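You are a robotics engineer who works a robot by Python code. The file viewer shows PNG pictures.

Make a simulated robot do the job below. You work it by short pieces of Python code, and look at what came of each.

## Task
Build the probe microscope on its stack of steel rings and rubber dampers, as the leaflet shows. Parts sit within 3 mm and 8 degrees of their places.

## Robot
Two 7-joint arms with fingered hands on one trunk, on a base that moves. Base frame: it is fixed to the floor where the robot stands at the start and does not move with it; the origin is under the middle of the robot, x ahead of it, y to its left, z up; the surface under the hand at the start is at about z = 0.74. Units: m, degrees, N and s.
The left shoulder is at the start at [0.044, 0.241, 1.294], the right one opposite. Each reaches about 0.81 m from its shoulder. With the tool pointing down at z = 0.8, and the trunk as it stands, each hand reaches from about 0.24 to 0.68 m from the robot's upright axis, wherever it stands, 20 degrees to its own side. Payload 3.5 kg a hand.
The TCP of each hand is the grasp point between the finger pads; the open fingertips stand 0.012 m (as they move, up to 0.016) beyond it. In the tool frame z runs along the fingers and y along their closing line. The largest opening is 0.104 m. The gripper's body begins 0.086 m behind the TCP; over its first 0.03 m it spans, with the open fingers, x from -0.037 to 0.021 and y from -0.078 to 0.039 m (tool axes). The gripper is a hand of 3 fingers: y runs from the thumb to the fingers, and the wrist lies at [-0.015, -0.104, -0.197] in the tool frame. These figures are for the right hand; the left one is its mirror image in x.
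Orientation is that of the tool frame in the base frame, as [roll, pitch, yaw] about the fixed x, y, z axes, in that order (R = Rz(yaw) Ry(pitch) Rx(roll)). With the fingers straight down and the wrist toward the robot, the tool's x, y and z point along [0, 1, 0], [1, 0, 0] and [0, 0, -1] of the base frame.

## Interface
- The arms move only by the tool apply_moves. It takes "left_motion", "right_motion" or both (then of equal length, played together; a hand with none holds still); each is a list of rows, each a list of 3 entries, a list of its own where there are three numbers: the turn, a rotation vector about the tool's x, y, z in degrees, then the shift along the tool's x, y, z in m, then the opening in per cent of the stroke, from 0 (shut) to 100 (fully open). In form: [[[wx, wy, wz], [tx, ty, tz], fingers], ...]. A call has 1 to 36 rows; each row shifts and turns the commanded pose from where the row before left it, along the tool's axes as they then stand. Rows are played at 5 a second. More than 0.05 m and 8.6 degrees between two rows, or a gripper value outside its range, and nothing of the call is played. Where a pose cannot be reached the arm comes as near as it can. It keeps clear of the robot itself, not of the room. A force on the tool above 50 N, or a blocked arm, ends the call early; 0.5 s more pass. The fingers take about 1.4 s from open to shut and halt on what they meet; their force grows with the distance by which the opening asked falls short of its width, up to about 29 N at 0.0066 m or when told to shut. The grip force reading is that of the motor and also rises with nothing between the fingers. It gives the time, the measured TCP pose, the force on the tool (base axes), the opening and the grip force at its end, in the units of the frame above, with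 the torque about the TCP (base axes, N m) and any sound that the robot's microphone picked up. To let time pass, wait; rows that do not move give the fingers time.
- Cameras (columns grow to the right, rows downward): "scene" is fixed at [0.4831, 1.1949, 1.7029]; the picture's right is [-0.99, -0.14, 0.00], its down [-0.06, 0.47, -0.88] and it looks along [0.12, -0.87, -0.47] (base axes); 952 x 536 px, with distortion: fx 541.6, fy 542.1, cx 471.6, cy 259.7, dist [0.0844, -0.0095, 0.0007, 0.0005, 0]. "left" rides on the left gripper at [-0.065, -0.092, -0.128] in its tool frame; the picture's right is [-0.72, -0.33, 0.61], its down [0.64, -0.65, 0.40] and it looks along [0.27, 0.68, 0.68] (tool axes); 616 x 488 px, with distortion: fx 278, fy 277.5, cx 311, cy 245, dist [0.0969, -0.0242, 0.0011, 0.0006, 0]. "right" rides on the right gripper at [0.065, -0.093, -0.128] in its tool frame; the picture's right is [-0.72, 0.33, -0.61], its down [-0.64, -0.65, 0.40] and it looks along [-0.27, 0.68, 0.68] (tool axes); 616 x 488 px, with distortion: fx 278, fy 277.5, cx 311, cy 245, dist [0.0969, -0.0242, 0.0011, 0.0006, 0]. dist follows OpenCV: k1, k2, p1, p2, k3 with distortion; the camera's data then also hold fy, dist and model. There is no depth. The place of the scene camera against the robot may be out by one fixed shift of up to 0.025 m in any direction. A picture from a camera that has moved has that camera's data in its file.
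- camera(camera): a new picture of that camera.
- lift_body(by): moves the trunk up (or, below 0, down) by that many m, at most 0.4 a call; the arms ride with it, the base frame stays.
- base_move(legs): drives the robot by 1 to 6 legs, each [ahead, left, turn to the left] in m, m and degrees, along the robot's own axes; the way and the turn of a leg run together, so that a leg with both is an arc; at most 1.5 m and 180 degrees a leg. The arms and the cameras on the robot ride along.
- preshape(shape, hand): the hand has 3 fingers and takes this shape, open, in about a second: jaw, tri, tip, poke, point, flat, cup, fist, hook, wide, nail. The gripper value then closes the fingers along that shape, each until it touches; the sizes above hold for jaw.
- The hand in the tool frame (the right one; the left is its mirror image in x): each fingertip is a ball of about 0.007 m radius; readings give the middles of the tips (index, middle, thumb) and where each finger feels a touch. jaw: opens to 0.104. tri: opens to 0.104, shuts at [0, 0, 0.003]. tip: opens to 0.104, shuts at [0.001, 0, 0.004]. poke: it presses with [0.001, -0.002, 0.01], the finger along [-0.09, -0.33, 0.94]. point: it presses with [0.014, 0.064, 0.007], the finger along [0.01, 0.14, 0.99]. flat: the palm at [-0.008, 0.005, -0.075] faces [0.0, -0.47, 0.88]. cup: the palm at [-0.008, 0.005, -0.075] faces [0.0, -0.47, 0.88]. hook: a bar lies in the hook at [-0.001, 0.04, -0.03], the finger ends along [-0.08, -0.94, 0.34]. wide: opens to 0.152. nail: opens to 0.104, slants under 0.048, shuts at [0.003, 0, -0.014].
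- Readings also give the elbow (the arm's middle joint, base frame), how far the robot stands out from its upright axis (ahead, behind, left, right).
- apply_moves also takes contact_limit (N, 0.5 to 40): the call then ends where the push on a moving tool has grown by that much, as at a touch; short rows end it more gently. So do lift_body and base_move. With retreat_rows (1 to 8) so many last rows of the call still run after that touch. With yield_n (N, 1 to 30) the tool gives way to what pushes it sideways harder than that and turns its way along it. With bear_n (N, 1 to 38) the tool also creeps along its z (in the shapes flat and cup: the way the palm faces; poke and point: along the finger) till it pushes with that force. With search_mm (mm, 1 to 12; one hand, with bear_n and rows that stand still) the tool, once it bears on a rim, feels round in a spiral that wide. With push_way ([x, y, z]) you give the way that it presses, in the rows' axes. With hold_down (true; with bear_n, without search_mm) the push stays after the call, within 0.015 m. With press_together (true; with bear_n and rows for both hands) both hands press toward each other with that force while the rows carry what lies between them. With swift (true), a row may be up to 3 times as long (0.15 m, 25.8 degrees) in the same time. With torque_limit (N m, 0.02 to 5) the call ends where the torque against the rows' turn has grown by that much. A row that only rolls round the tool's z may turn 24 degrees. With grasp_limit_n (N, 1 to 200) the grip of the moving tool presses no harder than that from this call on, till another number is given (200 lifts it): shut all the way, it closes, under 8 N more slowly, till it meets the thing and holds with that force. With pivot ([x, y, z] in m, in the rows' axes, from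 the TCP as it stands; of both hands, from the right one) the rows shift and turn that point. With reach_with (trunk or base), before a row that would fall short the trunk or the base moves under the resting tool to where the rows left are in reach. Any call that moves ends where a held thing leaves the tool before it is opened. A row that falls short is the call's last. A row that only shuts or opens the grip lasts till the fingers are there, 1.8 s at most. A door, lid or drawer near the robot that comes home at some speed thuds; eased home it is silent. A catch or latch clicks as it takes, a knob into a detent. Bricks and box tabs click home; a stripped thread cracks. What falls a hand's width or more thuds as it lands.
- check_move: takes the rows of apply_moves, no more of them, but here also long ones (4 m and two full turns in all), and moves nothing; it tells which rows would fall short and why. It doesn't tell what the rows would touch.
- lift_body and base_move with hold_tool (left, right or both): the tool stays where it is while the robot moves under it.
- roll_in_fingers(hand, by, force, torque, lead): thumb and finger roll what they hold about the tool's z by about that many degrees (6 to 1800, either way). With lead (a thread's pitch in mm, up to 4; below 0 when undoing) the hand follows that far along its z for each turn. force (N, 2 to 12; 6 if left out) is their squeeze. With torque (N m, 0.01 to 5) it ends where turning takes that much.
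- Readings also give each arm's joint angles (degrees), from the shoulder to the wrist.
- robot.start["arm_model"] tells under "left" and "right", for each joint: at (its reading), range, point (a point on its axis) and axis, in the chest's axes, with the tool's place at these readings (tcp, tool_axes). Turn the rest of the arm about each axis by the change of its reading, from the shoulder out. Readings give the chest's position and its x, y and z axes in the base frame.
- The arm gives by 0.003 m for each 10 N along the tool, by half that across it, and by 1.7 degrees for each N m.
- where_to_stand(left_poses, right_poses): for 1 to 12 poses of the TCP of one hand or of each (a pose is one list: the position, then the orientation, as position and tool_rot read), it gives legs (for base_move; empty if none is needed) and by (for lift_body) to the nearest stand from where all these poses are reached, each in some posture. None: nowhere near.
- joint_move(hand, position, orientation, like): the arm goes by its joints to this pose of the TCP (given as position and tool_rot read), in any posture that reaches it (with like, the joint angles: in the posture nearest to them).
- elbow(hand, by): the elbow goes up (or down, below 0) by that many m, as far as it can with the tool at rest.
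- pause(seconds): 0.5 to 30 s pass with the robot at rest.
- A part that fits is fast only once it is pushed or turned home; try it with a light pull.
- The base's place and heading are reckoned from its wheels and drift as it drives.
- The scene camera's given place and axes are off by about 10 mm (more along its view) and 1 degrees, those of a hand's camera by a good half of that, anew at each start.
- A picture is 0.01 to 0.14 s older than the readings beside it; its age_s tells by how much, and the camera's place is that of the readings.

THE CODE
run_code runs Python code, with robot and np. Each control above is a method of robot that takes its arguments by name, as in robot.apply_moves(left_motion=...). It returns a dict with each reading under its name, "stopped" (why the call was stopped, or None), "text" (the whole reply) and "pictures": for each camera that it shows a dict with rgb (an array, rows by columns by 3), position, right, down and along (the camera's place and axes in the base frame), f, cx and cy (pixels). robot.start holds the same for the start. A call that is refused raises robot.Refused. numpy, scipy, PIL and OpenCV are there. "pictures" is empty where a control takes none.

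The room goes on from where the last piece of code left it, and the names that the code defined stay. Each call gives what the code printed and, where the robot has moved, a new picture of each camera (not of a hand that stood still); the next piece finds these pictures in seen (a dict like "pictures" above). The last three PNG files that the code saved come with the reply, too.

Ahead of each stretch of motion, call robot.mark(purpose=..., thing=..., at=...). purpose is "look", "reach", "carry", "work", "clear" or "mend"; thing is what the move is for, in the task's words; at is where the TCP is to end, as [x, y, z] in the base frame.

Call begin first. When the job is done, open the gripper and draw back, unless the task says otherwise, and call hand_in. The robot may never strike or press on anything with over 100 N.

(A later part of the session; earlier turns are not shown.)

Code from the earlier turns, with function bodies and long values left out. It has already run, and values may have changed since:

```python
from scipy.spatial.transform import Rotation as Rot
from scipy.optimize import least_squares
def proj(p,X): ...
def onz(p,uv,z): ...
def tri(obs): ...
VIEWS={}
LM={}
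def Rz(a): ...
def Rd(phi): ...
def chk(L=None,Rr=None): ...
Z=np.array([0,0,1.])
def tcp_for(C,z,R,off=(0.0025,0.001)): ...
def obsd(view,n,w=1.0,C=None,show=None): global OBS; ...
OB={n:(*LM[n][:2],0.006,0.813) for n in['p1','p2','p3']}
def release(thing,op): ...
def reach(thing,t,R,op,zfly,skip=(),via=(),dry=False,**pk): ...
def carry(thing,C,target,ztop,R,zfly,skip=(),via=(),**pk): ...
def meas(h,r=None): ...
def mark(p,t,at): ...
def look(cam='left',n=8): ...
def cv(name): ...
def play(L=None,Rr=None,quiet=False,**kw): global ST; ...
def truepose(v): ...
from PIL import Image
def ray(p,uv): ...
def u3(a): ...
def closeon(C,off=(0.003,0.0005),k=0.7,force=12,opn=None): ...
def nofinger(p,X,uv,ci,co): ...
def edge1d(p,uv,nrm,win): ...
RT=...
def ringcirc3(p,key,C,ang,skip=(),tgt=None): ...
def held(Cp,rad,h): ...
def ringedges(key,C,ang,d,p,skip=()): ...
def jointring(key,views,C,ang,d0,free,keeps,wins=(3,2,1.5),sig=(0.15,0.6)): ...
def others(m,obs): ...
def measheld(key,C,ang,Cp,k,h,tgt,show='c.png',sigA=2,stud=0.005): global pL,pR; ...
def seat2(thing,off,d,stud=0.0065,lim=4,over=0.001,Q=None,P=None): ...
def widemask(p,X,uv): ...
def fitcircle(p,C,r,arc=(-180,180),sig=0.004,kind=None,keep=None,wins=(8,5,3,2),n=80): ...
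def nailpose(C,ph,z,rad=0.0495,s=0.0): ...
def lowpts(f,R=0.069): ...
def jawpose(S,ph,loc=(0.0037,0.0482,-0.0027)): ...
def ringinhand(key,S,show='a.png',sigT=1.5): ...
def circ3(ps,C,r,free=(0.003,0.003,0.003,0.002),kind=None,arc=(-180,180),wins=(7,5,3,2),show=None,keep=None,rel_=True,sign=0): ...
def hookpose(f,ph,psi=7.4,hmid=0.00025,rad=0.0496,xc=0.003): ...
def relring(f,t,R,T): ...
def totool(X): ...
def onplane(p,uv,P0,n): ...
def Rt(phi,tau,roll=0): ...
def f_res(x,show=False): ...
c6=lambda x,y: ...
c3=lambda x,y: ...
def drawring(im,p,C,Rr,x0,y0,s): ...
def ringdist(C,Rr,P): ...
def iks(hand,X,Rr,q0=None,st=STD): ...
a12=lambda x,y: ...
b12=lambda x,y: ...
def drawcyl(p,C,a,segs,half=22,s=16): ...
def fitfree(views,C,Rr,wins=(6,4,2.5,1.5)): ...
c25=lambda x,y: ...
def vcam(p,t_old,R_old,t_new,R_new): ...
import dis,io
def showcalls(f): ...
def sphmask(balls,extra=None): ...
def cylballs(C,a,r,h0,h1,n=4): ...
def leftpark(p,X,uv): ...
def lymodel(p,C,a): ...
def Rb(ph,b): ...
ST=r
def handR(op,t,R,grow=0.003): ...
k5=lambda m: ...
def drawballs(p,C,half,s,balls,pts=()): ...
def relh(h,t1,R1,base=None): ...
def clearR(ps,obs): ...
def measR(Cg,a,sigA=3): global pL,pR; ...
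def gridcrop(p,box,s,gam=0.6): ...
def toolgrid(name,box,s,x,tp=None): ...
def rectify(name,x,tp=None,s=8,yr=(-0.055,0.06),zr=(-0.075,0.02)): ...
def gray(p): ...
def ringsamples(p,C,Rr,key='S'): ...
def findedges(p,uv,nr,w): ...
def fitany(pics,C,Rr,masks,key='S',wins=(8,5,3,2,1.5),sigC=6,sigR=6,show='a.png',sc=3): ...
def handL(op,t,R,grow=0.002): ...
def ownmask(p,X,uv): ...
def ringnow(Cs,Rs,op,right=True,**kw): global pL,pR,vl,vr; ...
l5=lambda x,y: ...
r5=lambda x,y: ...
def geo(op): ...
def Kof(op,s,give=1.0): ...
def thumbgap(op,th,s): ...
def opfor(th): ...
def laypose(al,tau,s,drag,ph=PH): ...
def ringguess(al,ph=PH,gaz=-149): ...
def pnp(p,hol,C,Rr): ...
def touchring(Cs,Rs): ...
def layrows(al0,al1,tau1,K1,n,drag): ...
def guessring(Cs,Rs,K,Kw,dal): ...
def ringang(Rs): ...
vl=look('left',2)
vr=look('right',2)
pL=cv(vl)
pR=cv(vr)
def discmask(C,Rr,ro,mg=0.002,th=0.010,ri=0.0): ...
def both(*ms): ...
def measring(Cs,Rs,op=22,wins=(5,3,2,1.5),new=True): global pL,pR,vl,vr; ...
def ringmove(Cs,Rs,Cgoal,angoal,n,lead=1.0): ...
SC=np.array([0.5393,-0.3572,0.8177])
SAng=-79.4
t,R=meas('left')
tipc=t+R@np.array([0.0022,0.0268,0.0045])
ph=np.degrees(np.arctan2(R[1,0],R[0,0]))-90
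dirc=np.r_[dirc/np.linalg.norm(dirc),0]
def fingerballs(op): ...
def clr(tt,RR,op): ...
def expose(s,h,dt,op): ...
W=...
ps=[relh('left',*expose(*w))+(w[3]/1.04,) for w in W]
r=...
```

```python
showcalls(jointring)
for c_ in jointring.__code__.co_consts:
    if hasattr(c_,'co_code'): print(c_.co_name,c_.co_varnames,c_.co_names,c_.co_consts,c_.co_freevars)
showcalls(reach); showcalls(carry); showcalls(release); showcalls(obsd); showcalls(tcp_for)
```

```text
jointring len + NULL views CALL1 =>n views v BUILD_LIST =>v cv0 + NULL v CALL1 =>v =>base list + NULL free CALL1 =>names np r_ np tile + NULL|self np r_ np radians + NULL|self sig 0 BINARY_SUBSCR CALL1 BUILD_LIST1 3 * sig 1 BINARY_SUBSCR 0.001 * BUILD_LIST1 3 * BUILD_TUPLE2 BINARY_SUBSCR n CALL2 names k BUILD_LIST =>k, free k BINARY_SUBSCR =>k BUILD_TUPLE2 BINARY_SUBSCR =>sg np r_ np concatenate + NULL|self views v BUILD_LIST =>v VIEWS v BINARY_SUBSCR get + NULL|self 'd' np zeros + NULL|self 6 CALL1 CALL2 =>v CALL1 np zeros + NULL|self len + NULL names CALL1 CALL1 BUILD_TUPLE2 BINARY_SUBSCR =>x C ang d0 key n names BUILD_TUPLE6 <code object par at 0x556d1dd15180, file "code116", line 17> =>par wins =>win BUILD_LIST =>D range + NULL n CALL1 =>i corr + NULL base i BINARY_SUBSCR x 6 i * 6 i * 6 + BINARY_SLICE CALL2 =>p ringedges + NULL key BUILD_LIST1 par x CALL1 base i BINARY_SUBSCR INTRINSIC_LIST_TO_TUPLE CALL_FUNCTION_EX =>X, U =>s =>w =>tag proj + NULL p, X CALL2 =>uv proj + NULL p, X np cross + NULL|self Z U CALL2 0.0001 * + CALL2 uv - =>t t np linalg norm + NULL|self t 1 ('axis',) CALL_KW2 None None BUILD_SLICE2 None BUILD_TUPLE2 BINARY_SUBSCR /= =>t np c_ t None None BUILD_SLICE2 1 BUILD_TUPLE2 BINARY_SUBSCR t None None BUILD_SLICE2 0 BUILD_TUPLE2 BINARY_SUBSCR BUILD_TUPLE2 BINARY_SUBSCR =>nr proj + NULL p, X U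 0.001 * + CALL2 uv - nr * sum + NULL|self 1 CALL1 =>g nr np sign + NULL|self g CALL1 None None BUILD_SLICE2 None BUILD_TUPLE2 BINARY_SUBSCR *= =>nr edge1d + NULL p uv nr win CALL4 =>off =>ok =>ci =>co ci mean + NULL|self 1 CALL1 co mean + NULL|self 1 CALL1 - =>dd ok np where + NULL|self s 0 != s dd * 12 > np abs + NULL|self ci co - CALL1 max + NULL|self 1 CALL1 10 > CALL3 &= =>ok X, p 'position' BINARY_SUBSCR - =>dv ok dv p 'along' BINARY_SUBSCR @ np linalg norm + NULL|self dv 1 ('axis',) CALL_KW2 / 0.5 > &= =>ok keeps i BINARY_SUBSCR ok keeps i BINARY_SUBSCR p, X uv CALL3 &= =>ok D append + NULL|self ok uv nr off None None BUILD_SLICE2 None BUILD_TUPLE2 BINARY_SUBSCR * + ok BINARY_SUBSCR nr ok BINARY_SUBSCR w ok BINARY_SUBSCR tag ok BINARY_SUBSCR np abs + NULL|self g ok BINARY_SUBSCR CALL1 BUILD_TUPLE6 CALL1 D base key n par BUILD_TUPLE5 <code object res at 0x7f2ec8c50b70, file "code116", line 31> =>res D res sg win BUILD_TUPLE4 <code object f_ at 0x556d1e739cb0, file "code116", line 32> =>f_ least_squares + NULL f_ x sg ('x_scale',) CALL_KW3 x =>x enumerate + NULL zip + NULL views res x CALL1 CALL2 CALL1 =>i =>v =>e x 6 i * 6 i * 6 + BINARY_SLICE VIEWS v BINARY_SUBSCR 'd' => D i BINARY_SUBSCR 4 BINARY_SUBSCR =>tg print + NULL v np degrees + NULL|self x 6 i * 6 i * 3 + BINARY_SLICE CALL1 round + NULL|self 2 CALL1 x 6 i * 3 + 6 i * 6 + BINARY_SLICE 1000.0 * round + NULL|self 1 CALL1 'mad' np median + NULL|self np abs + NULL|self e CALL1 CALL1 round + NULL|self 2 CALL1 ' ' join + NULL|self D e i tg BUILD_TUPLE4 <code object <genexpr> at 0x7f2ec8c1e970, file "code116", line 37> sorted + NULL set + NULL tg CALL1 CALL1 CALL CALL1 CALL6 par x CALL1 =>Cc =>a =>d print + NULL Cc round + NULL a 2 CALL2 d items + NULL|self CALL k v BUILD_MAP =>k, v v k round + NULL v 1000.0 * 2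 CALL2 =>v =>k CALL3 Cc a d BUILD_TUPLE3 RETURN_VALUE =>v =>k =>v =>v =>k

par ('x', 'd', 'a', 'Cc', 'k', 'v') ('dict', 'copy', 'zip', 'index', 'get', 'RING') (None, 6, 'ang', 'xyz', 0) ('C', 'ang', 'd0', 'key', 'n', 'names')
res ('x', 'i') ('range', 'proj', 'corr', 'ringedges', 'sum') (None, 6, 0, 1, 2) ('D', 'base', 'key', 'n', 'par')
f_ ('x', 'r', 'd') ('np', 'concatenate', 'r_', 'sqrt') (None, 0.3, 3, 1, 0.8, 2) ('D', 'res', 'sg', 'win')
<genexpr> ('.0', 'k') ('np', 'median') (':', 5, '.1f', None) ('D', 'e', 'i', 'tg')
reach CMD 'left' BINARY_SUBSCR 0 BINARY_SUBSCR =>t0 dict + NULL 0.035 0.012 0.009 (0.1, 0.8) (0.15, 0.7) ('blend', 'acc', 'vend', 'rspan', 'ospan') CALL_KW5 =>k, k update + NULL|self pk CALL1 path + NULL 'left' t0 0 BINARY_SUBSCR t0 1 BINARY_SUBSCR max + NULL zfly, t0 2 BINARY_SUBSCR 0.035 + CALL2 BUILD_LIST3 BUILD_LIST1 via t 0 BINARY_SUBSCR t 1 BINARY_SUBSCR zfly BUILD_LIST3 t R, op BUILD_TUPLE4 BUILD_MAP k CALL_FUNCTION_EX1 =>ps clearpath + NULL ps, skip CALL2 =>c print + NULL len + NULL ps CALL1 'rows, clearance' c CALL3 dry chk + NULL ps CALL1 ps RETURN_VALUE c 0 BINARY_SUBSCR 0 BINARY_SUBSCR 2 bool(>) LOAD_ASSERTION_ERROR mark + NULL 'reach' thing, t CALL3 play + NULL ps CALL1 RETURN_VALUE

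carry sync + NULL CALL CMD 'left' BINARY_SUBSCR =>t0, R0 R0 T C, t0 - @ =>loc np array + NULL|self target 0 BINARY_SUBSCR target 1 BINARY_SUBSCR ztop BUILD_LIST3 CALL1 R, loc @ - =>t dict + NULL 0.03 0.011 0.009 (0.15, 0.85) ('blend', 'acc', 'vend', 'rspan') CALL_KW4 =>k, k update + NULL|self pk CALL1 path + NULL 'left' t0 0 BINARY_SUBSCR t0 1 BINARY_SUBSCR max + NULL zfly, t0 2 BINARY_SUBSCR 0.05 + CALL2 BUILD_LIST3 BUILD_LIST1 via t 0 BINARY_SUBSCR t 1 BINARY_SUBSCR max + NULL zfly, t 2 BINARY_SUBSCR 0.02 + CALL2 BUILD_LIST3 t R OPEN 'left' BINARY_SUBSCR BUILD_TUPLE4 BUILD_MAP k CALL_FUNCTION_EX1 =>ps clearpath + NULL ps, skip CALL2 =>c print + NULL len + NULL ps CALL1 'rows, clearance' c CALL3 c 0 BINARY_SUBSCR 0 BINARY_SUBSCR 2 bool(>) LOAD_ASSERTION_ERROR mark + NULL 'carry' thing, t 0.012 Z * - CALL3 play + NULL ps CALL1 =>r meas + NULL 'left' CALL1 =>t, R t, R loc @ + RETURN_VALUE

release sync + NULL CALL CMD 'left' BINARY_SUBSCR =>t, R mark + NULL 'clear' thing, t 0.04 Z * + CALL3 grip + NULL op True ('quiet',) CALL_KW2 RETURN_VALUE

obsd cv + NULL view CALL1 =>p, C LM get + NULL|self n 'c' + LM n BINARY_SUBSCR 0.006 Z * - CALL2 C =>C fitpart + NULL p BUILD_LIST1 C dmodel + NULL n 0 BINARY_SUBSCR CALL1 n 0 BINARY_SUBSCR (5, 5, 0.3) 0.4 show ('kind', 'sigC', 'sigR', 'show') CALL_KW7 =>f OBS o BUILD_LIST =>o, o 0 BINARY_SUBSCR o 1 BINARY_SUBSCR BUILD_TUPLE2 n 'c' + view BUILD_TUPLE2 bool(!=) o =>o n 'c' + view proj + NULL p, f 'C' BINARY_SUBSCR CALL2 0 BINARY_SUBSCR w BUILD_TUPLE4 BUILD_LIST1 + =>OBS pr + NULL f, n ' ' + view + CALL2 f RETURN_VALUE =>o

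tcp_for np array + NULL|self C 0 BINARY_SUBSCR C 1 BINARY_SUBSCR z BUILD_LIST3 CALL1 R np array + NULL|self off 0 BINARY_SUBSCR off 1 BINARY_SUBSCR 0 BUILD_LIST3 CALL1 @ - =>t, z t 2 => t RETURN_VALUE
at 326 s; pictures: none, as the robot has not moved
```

```python
SC=np.array([0.5393,-0.3571,0.8176]); SAng=40.45
def vmask(v,op):
    tv='left'+str(int(v[5:])-1) if v.startswith('right') else v
    m=sphmask(handL(op,*truepose(tv),0.004))
    return both(m,ownmask) if v.startswith('left') else m
vs=['left182','right183','left180','right181']
keep_d={v:VIEWS[v]['d'].copy() for v in vs}
d0=dict(ro=0.069,ri=0.0297,ho=0.0052,hi=0.0042,Ro=0.057,Ri=0.041,e_on=-0.0005,e_f=-0.0004)
C_,a_,dS=jointring('S',vs,SC,SAng,d0,dict(ro=0.0006,ri=0.0006,ho=0.0006,hi=0.0006,Ro=0.0002,Ri=0.0002,e_on=0.0003,e_f=0.0003),[vmask(v,o) for v,o in zip(vs,(45,45,37,37))])
print({v:((VIEWS[v]['d']-keep_d[v])*np.r_[[57.3]*3,[1000]*3]).round(2) for v in vs})
RT['S']=dS
RH=[SC+0.041*u3(SAng-60+120*k) for k in range(3)]; print(RH)
for k in ('S','G0','G1','G2'): OB.pop(k,None)
OB['S2']=(SC[0],SC[1],0.069,0.818); PLACED=[]
C=LM['r1c']; print(C)
R_=Rd(-62)
reach('red damper',tcp_for(C,C[2]-0.0005,R_,(0.003,0.0005)),R_,38,0.862,skip=['r1'])
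v=look('left',2); f=obsd(v,'r1',show='a.png')
t,R=meas('left'); print(R.T@(f['C']-t))
```

```text
left182 [-0.11 -0.04 -0.08] [-0.2 -0.2  1.6] mad 0.14 cf:0.2 cn:-0.0 i0f:0.1 i0n:-0.1 i1f:0.1 i1n:-0.1 o1f:0.0 o1n:0.1 o2f:0.1 o2n:0.1 of:0.1 on:0.1
right183 [-0.03 -0.08  0.01] [-0.2  0.9 -0.4] mad 0.21 cf:-1.3 cn:-0.1 i0f:-1.6 i0n:0.0 i1f:-0.9 i1n:-0.1 i2f:-1.6 i2n:0.4 o1f:-1.5 o1n:-0.3 o2f:-1.4 o2n:-0.5 of:-0.1 on:0.2
left180 [-0.15  0.04 -0.2 ] [-0.8 -0.9 -0.3] mad 0.37 cf:0.4 cn:0.1 i1f:0.3 i1n:0.1 o1f:0.2 o1n:0.1 o2f:0.3 o2n:-0.0 of:-0.0 on:-0.4
right181 [-0.   -0.1  -0.02] [-0.1  0.9 -0.2] mad 0.18 cf:0.2 cn:-0.0 i0f:-1.4 i0n:-0.1 i1f:-2.1 i1n:-0.0 i2f:-1.8 i2n:0.3 o1f:-1.7 o1n:-0.2 o2f:-1.3 o2n:-0.2 of:-0.1 on:0.2
[ 0.5393 -0.3571  0.8176] 40.45 {'ro': np.float64(69.49), 'ri': np.float64(30.11), 'ho': np.float64(5.7), 'hi': np.float64(4.62), 'Ro': np.float64(57.0), 'Ri': np.float64(40.99), 'e_on': np.float64(-0.31), 'e_f': np.float64(0.1)}
{'left182': array([-0.01, -0.11, -0.02,  0.1 ,  0.07,  1.09]), 'right183': array([-0.1 , -0.09,  0.01, -0.05,  0.82, -0.05]), 'left180': array([ 0.05, -0.02, -0.28, -0.45, -0.1 ,  0.48]), 'right181': array([-0.07, -0.06,  0.  , -0.06,  0.68,  0.07])}
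[array([ 0.5779, -0.3708,  0.8176]), array([ 0.5319, -0.3168,  0.8176]), array([ 0.5081, -0.3837,  0.8176])]
[0.4001 0.025  0.7675]
15 rows, clearance [(24.8, 'S2'), (50.8, 'ST'), (68.1, 'r2'), (100.6, 'k')]
t=329.4 left stop=None pos=[0.3972 0.0235 0.7677] rot=[-180.0, 0.1, 28.7] err=[ 0.  -0.5  0.7] [-0.   0.1  0.1] F=[0.9, -0.1, 1.0] M=[0.02, 0.01, 0.02] open=0.0389 grip=0.1
   tips [[-0.0061, 0.0271, 0.0037], [0.011, 0.0265, 0.0047], [-0.0006, -0.0282, 0.0028]] q [72.6, 103.6, -122.0, 127.7, 12.7, -8.3, 44.9] chest [0.0217, -0.1953, 1.1755]
r1 left184 [0.4004 0.0255 0.7677] tilt [ 0. -0.] dr 0.04 n [43] mad 0.17 sd [0.25 0.11 0.3 ] [0. 0.]
[ 0.0037 -0.0003  0.    ]
at 329 s; pictures: scene, left, a.png
```

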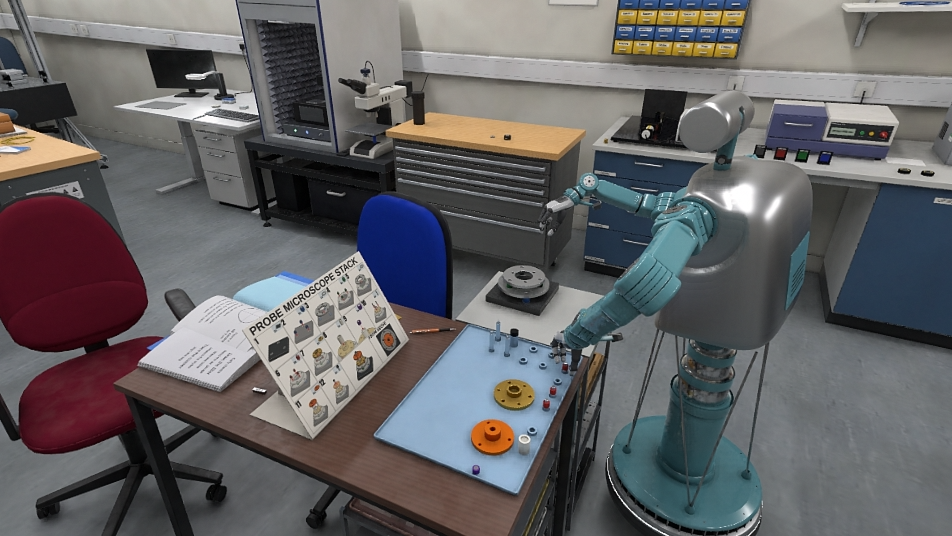

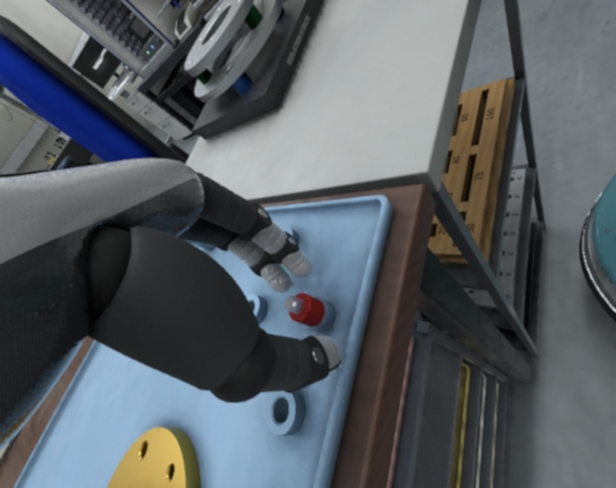

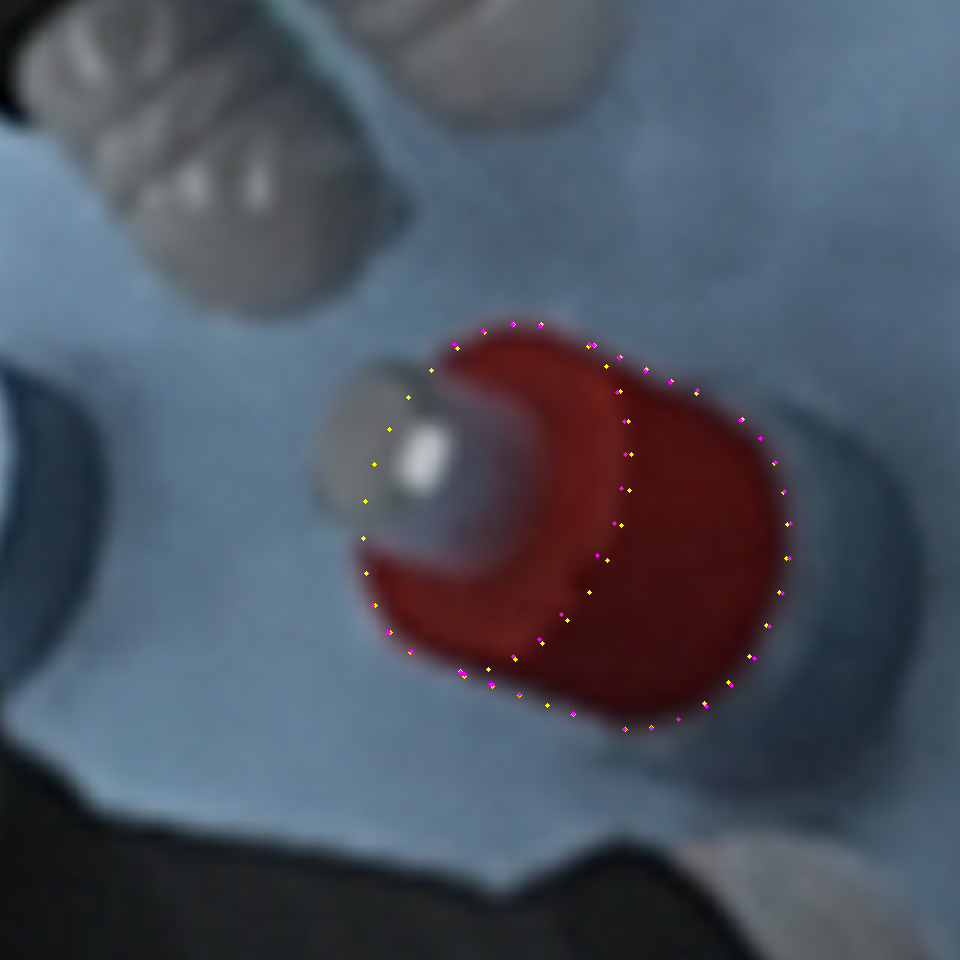

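```python
def redcarry(name,k,f):
    global vl,vr
    closeon(f['C'],k=0.8)
    OB.pop(name,None)
    t,R=meas('left')
    Cn=t+R@np.array([0.0027,0.0,0.0]); Cn[2]=f['C'][2]
    Cg=carry('red damper',Cn,RH[k],RH[k][2]+0.0125+0.0135,Rd(-62),0.866,skip=['ST','S2'])
    vl=look('left',3); vr=look('right',3)
    return measheld('S',SC,SAng,Cg,'r',0.0125,RH[k],stud=0.007)
g=redcarry('r1',0,f)
```

```text
t=331.2 left stop=None pos=[0.3976 0.0246 0.7675] rot=[-180.0, 0.1, 28.8] err=[ 0.2 -0.1  0.3] [-0.1  0.1  0.2] F=[0.9, -2.0, -0.4] M=[-0.02, -0.03, 0.02] open=0.0044 grip=8.1
   tips [[-0.0062, 0.0089, 0.0045], [0.0114, 0.0102, 0.0041], [-0.0002, -0.014, 0.0032]] q [72.4, 103.8, -121.9, 127.7, 12.8, -8.2, 44.9] chest [0.0216, -0.1954, 1.1755]
   > left_touch: [[-0.002, 0.0047, 0.0053], [0.0075, 0.0062, 0.0044], [0.0011, -0.0084, 0.0027]]
17 rows, clearance [(75.4, 'r2'), (90.8, 'k'), (105.0, 'Y'), (115.3, 'p3')]
t=335.0 left stop=None pos=[ 0.575  -0.3725  0.843 ] rot=[-179.9, 0.1, 28.8] err=[-0.3 -0.5 -0.2] [0.  0.1 0.2] F=[0.1, 0.6, 0.8] M=[0.04, 0.01, -0.02] open=0.0052 grip=8.9
   tips [[-0.006, 0.0056, 0.005], [0.0125, 0.0105, 0.004], [-0.0005, -0.013, 0.0025]] q [62.5, 28.1, -56.6, 81.0, 49.3, -61.0, 11.8] chest [0.0215, -0.1952, 1.176]
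   > left_touch: [[-0.0028, 0.0061, 0.0042], [0.0094, 0.0054, 0.0041], [0.0017, -0.0069, 0.0035]]
left185 [-0.15  0.03 -0.16] [-0.2  0.4  2.2] mad 0.35 cf:0.3 cn:0.1 i0f:0.3 i0n:0.1 i1f:0.5 i1n:-0.1 i2f:0.3 i2n:0.0 o0f:0.5 o0n:-0.1 o1f:0.3 o1n:0.1 o2f:0.2 o2n:-0.0 of:-0.0 on:-0.1
right186 [ 0.01 -0.06 -0.07] [-0.1  0.8 -0.3] mad 0.22 cf:-1.7 cn:-0.1 i0f:-1.4 i0n:0.1 i1f:-1.5 i1n:-0.0 i2f:-0.4 i2n:0.1 o0f:0.9 o0n:-0.6 o1f:-1.5 o1n:-0.3 o2f:-0.4 o2n:-0.1 of:-0.1 on:0.2
[ 0.5393 -0.3571  0.8176] 40.45 {'ro': np.float64(69.49), 'ri': np.float64(30.11), 'ho': np.float64(5.7), 'hi': np.float64(4.62), 'Ro': np.float64(57.0), 'Ri': np.float64(40.99), 'e_on': np.float64(-0.31), 'e_f': np.float64(0.1)}
 [ 0.5815 -0.3709  0.8411] tilt [ 0.7 -2.7] dr 0.05 n [7, 16] mad 0.13 sd [0.29 0.18 0.21] [0.8 1.4]
  top [ 3.5356 -0.1188 23.5033] tip [3.2812 0.7893 4.0261]
at 335 s; pictures: scene, left, c.png
```

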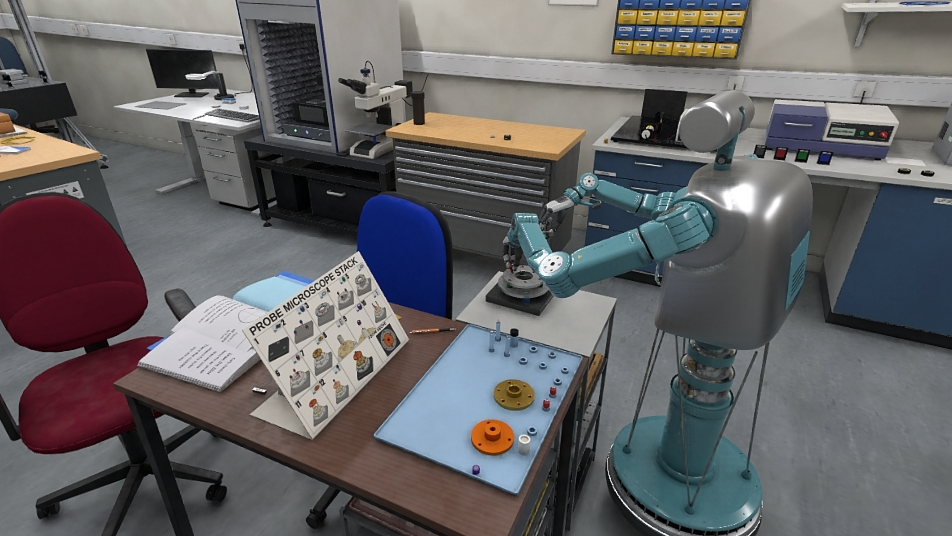

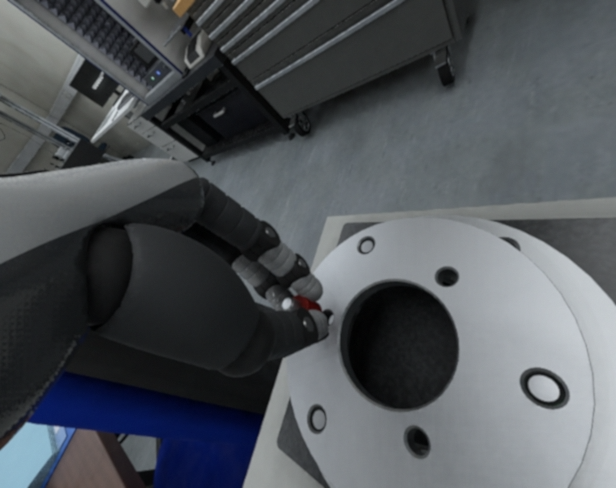

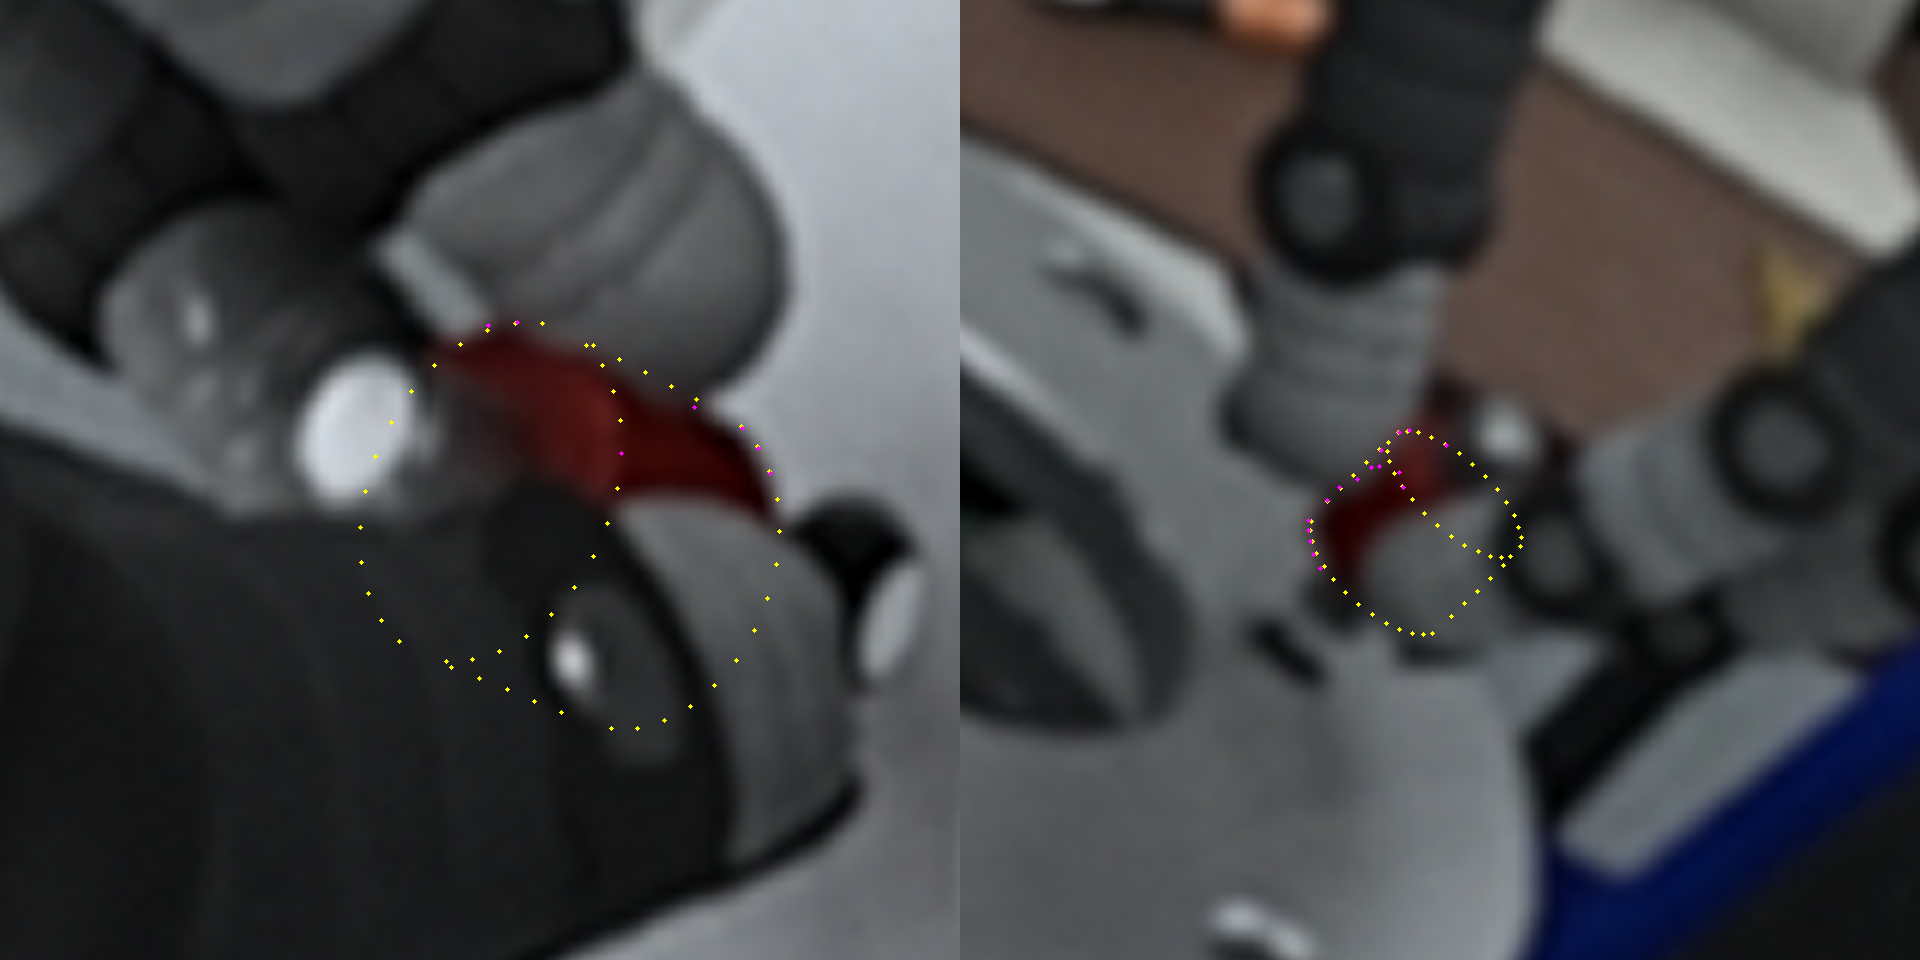

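```python
import re
def touches(h='left'):
    s=re.search(h+r'_touch: (.*)',ST['text'])
    return eval(s.group(1).replace('-,','None,').replace('-]','None]')) if s else None
tt,Rtt=truepose(vl)
Tc=np.array(touches()); cc=least_squares(lambda c:np.linalg.norm(Tc[:,:2]-c,axis=1)-0.0078,[0.003,0]).x
Ch=tt+Rtt@np.r_[cc,0.0]; print('by touch',cc,(Ch-RH[0])*1000)
sgr=[(0.0079,0),(0.0079,-0.0125),(0.0036,0.007),(0.0036,-0.0195)]
Image.fromarray(np.hstack([drawcyl(pL,Ch,Z,sgr,34,12),drawcyl(pR,Ch,Z,sgr,34,12)])).save('a.png')
print(np.ravel(proj(pL,Ch)),np.ravel(proj(pR,Ch)),np.ravel(proj(pR,RH[0])))
Image.fromarray(drawcyl(cv('left184'),f['C'],Z,sgr,34,12)).save('b.png')
```

```text
by touch [0.003  0.0008] [ 1.7052 -1.9956 24.0459]
[299.3305 304.1065] [240.7443 203.2916] [226.679 215.48 ]
at 335 s; pictures: a.png, b.png
```

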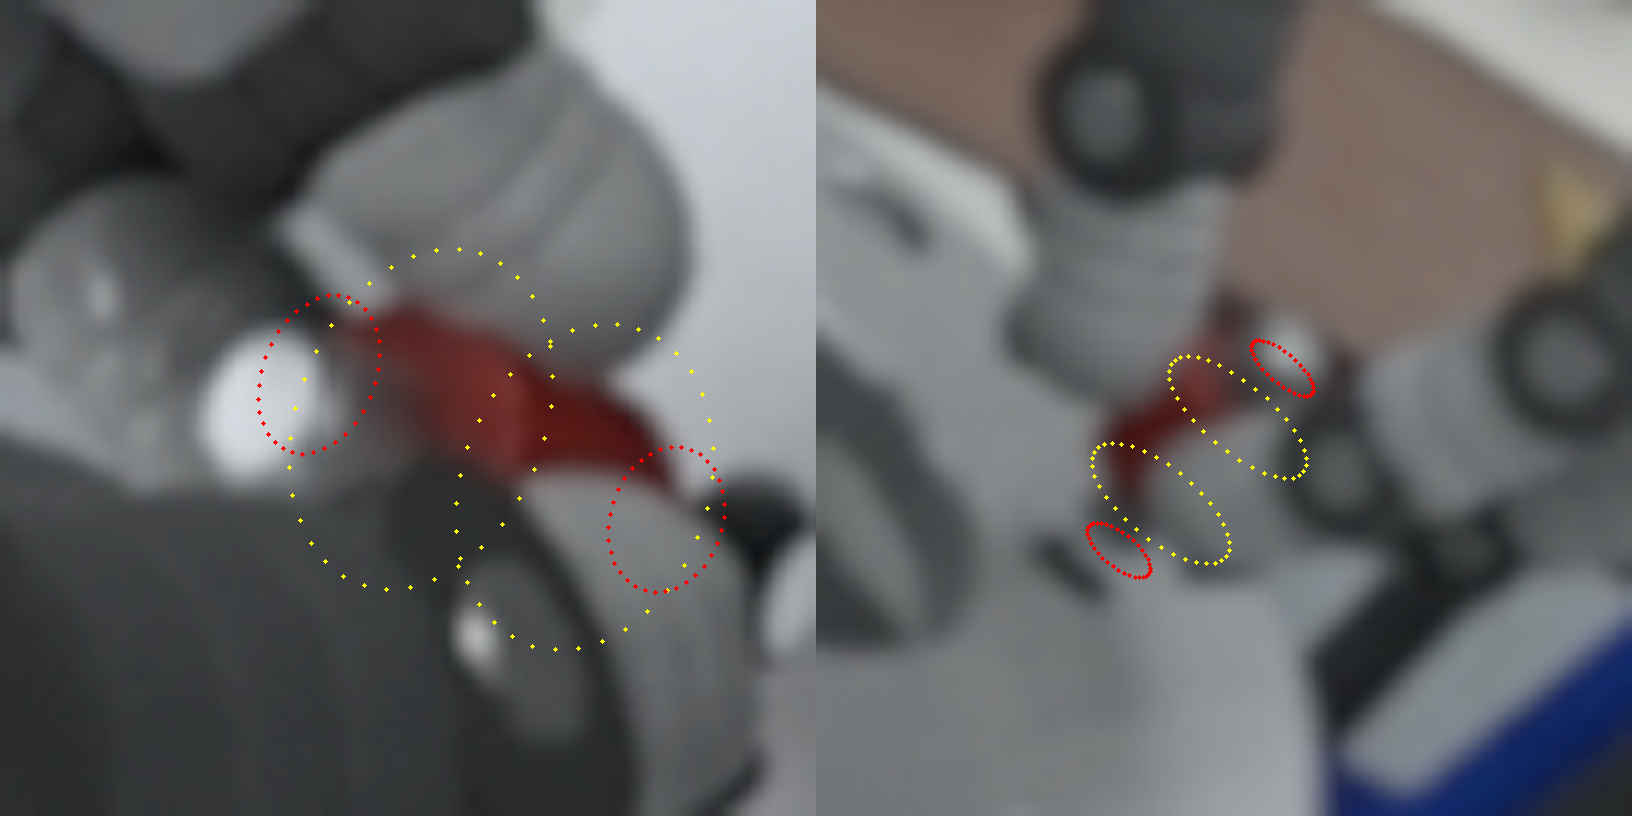

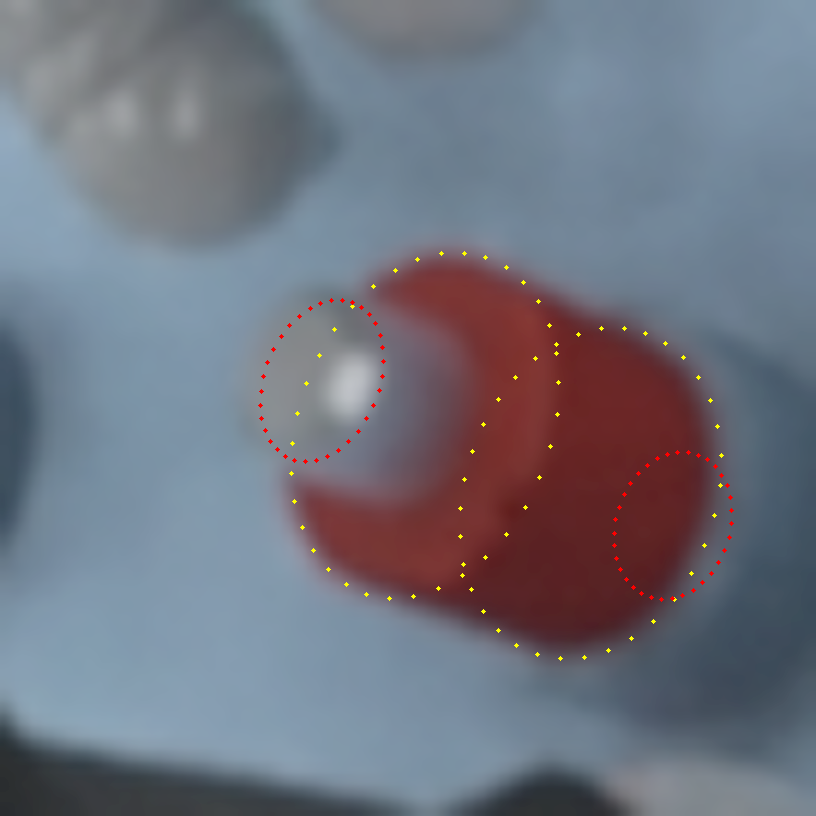

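```python
X,e_=tri([(pL,np.array([286.3,303.3])),(pR,np.array([245.2,197.3]))]); print((X-RH[0])*1000,e_)
print('stud top at pick',(onz(cv('left184'),np.array([int(np.ravel(proj(cv('left184'),f['C']))[0]-34)+308/12-.5,int(np.ravel(proj(cv('left184'),f['C']))[1]-34)+372/12-.5]),f['C'][2]+0.008)[0]-f['C'])*1000)
sgr=[(0.0079,0),(0.0079,-0.012),(0.0032,0.008),(0.0032,-0.020)]
C1=X-Z*0.008
Image.fromarray(np.hstack([drawcyl(pL,C1,Z,sgr,34,12),drawcyl(pR,C1,Z,sgr,34,12)])).save('a.png')
print('in tool',Rtt.T@(C1-tt)*1000, 'pick in tool',meas('left')[1].T@(np.zeros(3)))
d1=np.array(pL['position'])-C1; d2=np.array(pR['position'])-C1; print(d1,d2,np.degrees(np.arccos(d1@d2/np.linalg.norm(d1)/np.linalg.norm(d2))))
```

```text
Traceback (most recent call last):
  File "code211", line 2, in <module>
    X,e_=tri([(pL,np.array([286.3,303.3])),(pR,np.array([245.2,197.3]))]); print((X-RH[0])*1000,e_)
         ~~~^^^^^^^^^^^^^^^^^^^^^^^^^^^^^^^^^^^^^^^^^^^^^^^^^^^^^^^^^^^^^
  File "code2", line 24, in tri
    d=ray(p,uv)[0]; M=np.eye(3)-np.outer(d,d); A+=M; b+=M@p['position']
      ~~~^^^^^^
  File "code73", line 3, in ray
    n=cv2.undistortPointsIter(uv,Kof(p),np.array(p['dist'],float),None,None,(3,50,1e-10)).reshape(-1,2)
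                                 ~~~^^^
TypeError: Kof() missing 1 required positional argument: 's'
at 335 s; pictures: none, as the robot has not moved
```

```python
padK=Kof
def Kof(p): return np.array([[p['f'],0,p['cx']],[0,p.get('fy',p['f']),p['cy']],[0,0,1.]])
import types,builtins
def gl(code):
    s={i.argval for i in dis.get_instructions(code) if i.opname=='LOAD_GLOBAL'}
    for c_ in code.co_consts:
        if hasattr(c_,'co_code'): s|=gl(c_)
    return s
use={}
for n_,f_ in list(globals().items()):
    if isinstance(f_,types.FunctionType) and f_.__code__.co_filename.startswith('code') and int(f_.__code__.co_filename[4:])<142:
        for g_ in gl(f_.__code__): use.setdefault(g_,[]).append(n_)
for g_,us in sorted(use.items()):
    v_=globals().get(g_,None)
    if hasattr(builtins,g_) and v_ is None: continue
    if isinstance(v_,types.FunctionType) and v_.__code__.co_filename.startswith('code'):
        if int(v_.__code__.co_filename[4:])>=142: print('NEW FUNC',g_,us)
    elif isinstance(v_,(np.ndarray,float,int,list,tuple,dict,np.floating)): print(g_,type(v_).__name__,us[:6])
q_=np.array([100.,400.]); print(proj(pL,np.array(pL['position'])+ray(pL,q_)[0]*0.2))
X,e_=tri([(pL,np.array([286.3,303.3])),(pR,np.array([245.2,197.3]))]); print((X-RH[0])*1000,e_)
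sgr=[(0.0079,0),(0.0079,-0.012),(0.0032,0.008),(0.0032,-0.020)]
C1=X-Z*0.008
Image.fromarray(np.hstack([drawcyl(pL,C1,Z,sgr,34,12),drawcyl(pR,C1,Z,sgr,34,12)])).save('a.png')
print('in tool',Rtt.T@(C1-tt)*1000)
d1=np.array(pL['position'])-C1; d2=np.array(pR['position'])-C1; print(d1,d2,np.degrees(np.arccos(d1@d2/np.linalg.norm(d1)/np.linalg.norm(d2))))
```

```text
AM dict ['fk', 'ik', 'fn', 'margin']
BC ndarray ['rep']
CAL dict ['BA', 'virt', 'cvn', 'cv0']
CMD dict ['path', 'rows', 'brief', 'play', 'grip', 'clearpath']
CUR list ['meas', 'look', 'odo', 'basepose']
DIM dict ['dmodel', 'dtop', 'measheld']
EPS dict ['BA', 'meas', 'odo', 'basepose', 'cv0', 'truepose']
GAM list ['edge1d']
NEW FUNC Kof ['ray']
LM dict ['BA', 'obs', 'obsd', 'socks', 'cen', 'dtop']
NV list ['look']
OB dict ['clear']
OBS list ['BA', 'obs', 'obsd']
OC ndarray ['traycirc']
OPEN dict ['path', 'play', 'clearpath', 'carry', 'closeon']
PA float64 ['side', 'plines']
PC ndarray ['side', 'plines']
PKS dict ['play', 'kupd', 'reset']
PLACED list ['measheld']
RING dict ['ringpts', 'ringcirc', 'ringmask', 'ringcirc2', 'ringcirc3', 'ringedges']
RT dict ['ringcirc2', 'ringcirc3', 'measheld']
SP float ['kupd', 'reset']
SPEC dict ['obs']
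SR float64 ['kupd', 'reset']
ST dict ['meas', 'look', 'tips', 'handmask', 'basepose', 'widemask']
TH int ['lowpts']
UU ndarray ['uvz']
VIEWS dict ['addview', 'cv', 'BA', 'campose', 'virt', 'tipsv']
VV ndarray ['uvz']
Z ndarray ['fitpart', 'obsd', 'regview', 'aligned', 'lower', 'release']
ZG list ['BA']
bp tuple ['fromgoal']
goal tuple ['fromgoal']
pL dict ['tipview', 'inhand', 'ringmeas', 'both2', 'measheld', 'ringinhand']
pR dict ['tipview', 'inhand', 'ringmeas', 'both2', 'measheld']
NEW FUNC ringang ['traycirc']
[[100. 400.]]
[ 3.0919 -0.1896 32.7623] [array([0.4, 0.2]), array([ 0.2, -0. ])]
in tool [ 5.0854 -0.1016 -0.717 ]
[-0.1015  0.0432  0.1141] [-0.2508 -0.188   0.1399] 52.313065390731
at 335 s; pictures: a.png
```

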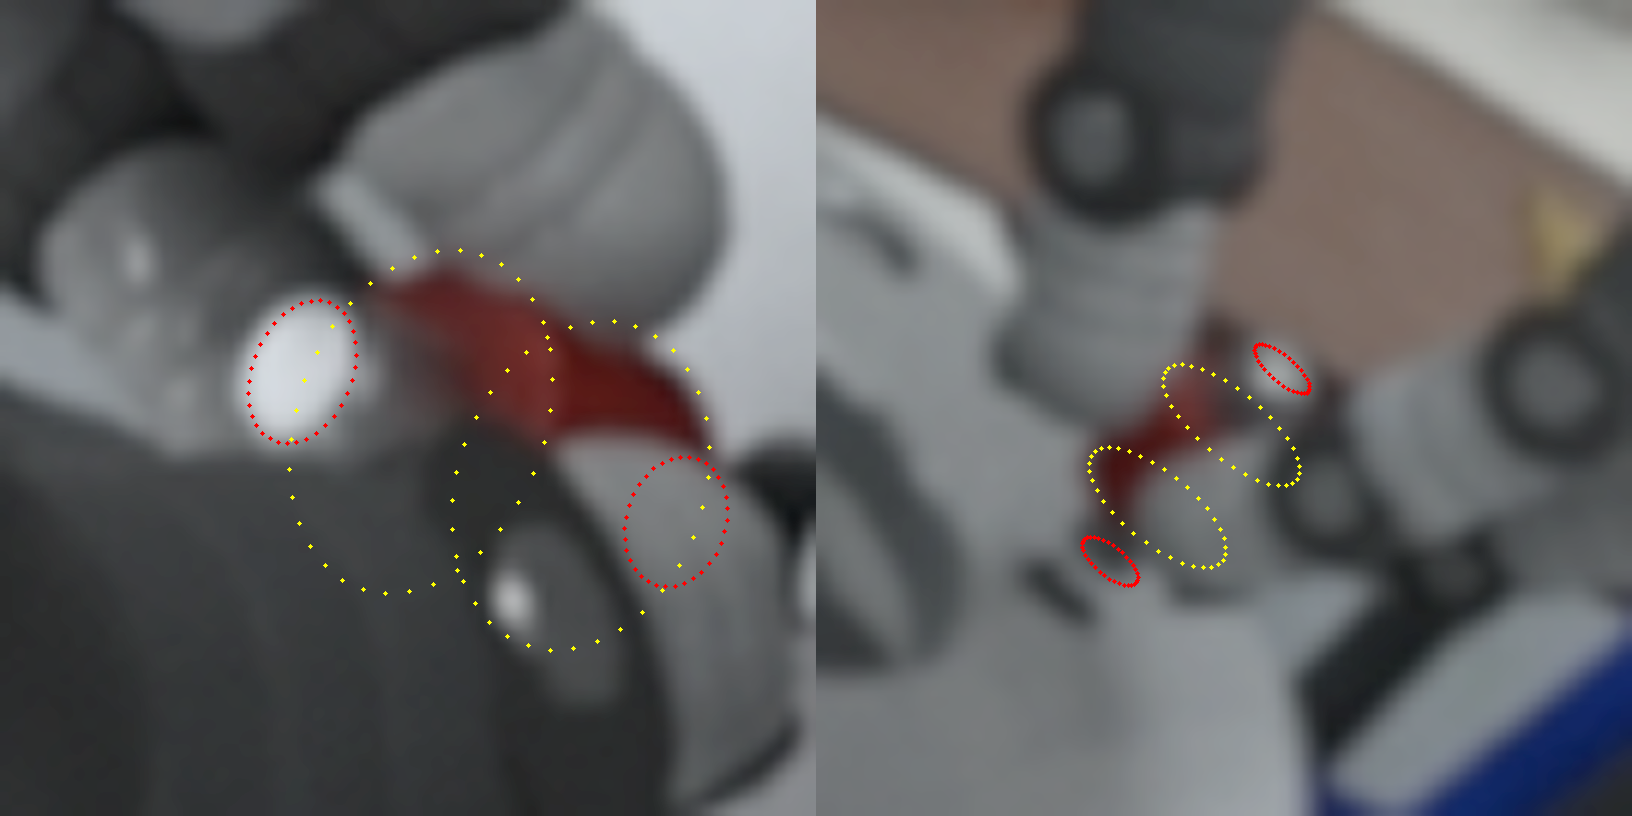

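```python
left_=seat2('red damper',np.array([0.0030,0.0004]),0.0125,stud=0.008)
def studfit(Cg,H,key='S',Cc=None,an=None,show='a.png'):
    global vl,vr,pL,pR
    vl=look('left',3); vr=look('right',3)
    g=measheld(key,SC if Cc is None else Cc,SAng if an is None else an,Cg,'r',0.012,H,stud=0.008,show=None)
    Image.fromarray(np.hstack([drawcyl(pL,g['C'],g['a'],sgr,34,12),drawcyl(pR,g['C'],g['a'],sgr,34,12)])).save(show)
    return g
g=studfit(RH[0]+Z*(0.0123+left_),RH[0])
```

```text
t=337.4 left stop=stopped in row 7 (left hand): the force on the tool changed by as much as was asked; the commanded pose now lies on the row's line, as far along as the tool got pos=[ 0.572  -0.3722  0.8311] rot=[-180.0, 0.1, 28.8] err=[-0.3  0.2  1.5] [-0.1  0.1  0.2] F=[0.1, 0.2, 1.1] M=[-0.01, -0.03, 0.03] open=0.0053 grip=12.1
   tips [[-0.0073, 0.0075, 0.0042], [0.011, 0.0102, 0.004], [-0.0005, -0.013, 0.0025]] q [61.3, 27.7, -56.9, 80.5, 48.3, -59.6, 11.9] chest [0.0214, -0.1951, 1.176]
   > left_touch: [[-0.0029, 0.004, 0.0041], [0.0085, 0.0053, 0.0038], [0.001, -0.0067, 0.0027]]
expected 12.5 went down 11.9
left187 [-0.09  0.07 -0.08] [-0.3  0.5  2.5] mad 0.39 cf:0.6 cn:0.1 i0f:0.4 i0n:0.0 i1f:0.5 i1n:-0.1 o0f:0.6 o0n:-0.0 o1f:0.3 o1n:0.1 o2f:0.5 o2n:-0.1 of:-0.1 on:-0.0
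right188 [ 0.01 -0.04 -0.05] [-0.1  0.7 -0.2] mad 0.22 cf:-1.6 cn:-0.1 i0f:-1.5 i0n:0.1 i1f:-1.5 i1n:-0.1 o0f:-1.2 o0n:-1.4 o1f:-1.3 o1n:-0.5 o2f:0.0 o2n:-0.0 of:-0.1 on:0.2
[ 0.5393 -0.3571  0.8176] 40.45 {'ro': np.float64(69.49), 'ri': np.float64(30.11), 'ho': np.float64(5.7), 'hi': np.float64(4.62), 'Ro': np.float64(57.0), 'Ri': np.float64(40.99), 'e_on': np.float64(-0.31), 'e_f': np.float64(0.1)}
 [ 0.5791 -0.3711  0.829 ] tilt [ 2.  -0.1] dr -0.04 n [9, 19] mad 0.25 sd [0.29 0.14 0.25] [0.8 1.1]
  top [ 1.1908 -0.2458 11.3764] tip [ 0.5044 -0.2145 -8.6118]
at 337 s; pictures: scene, left, a.png
```

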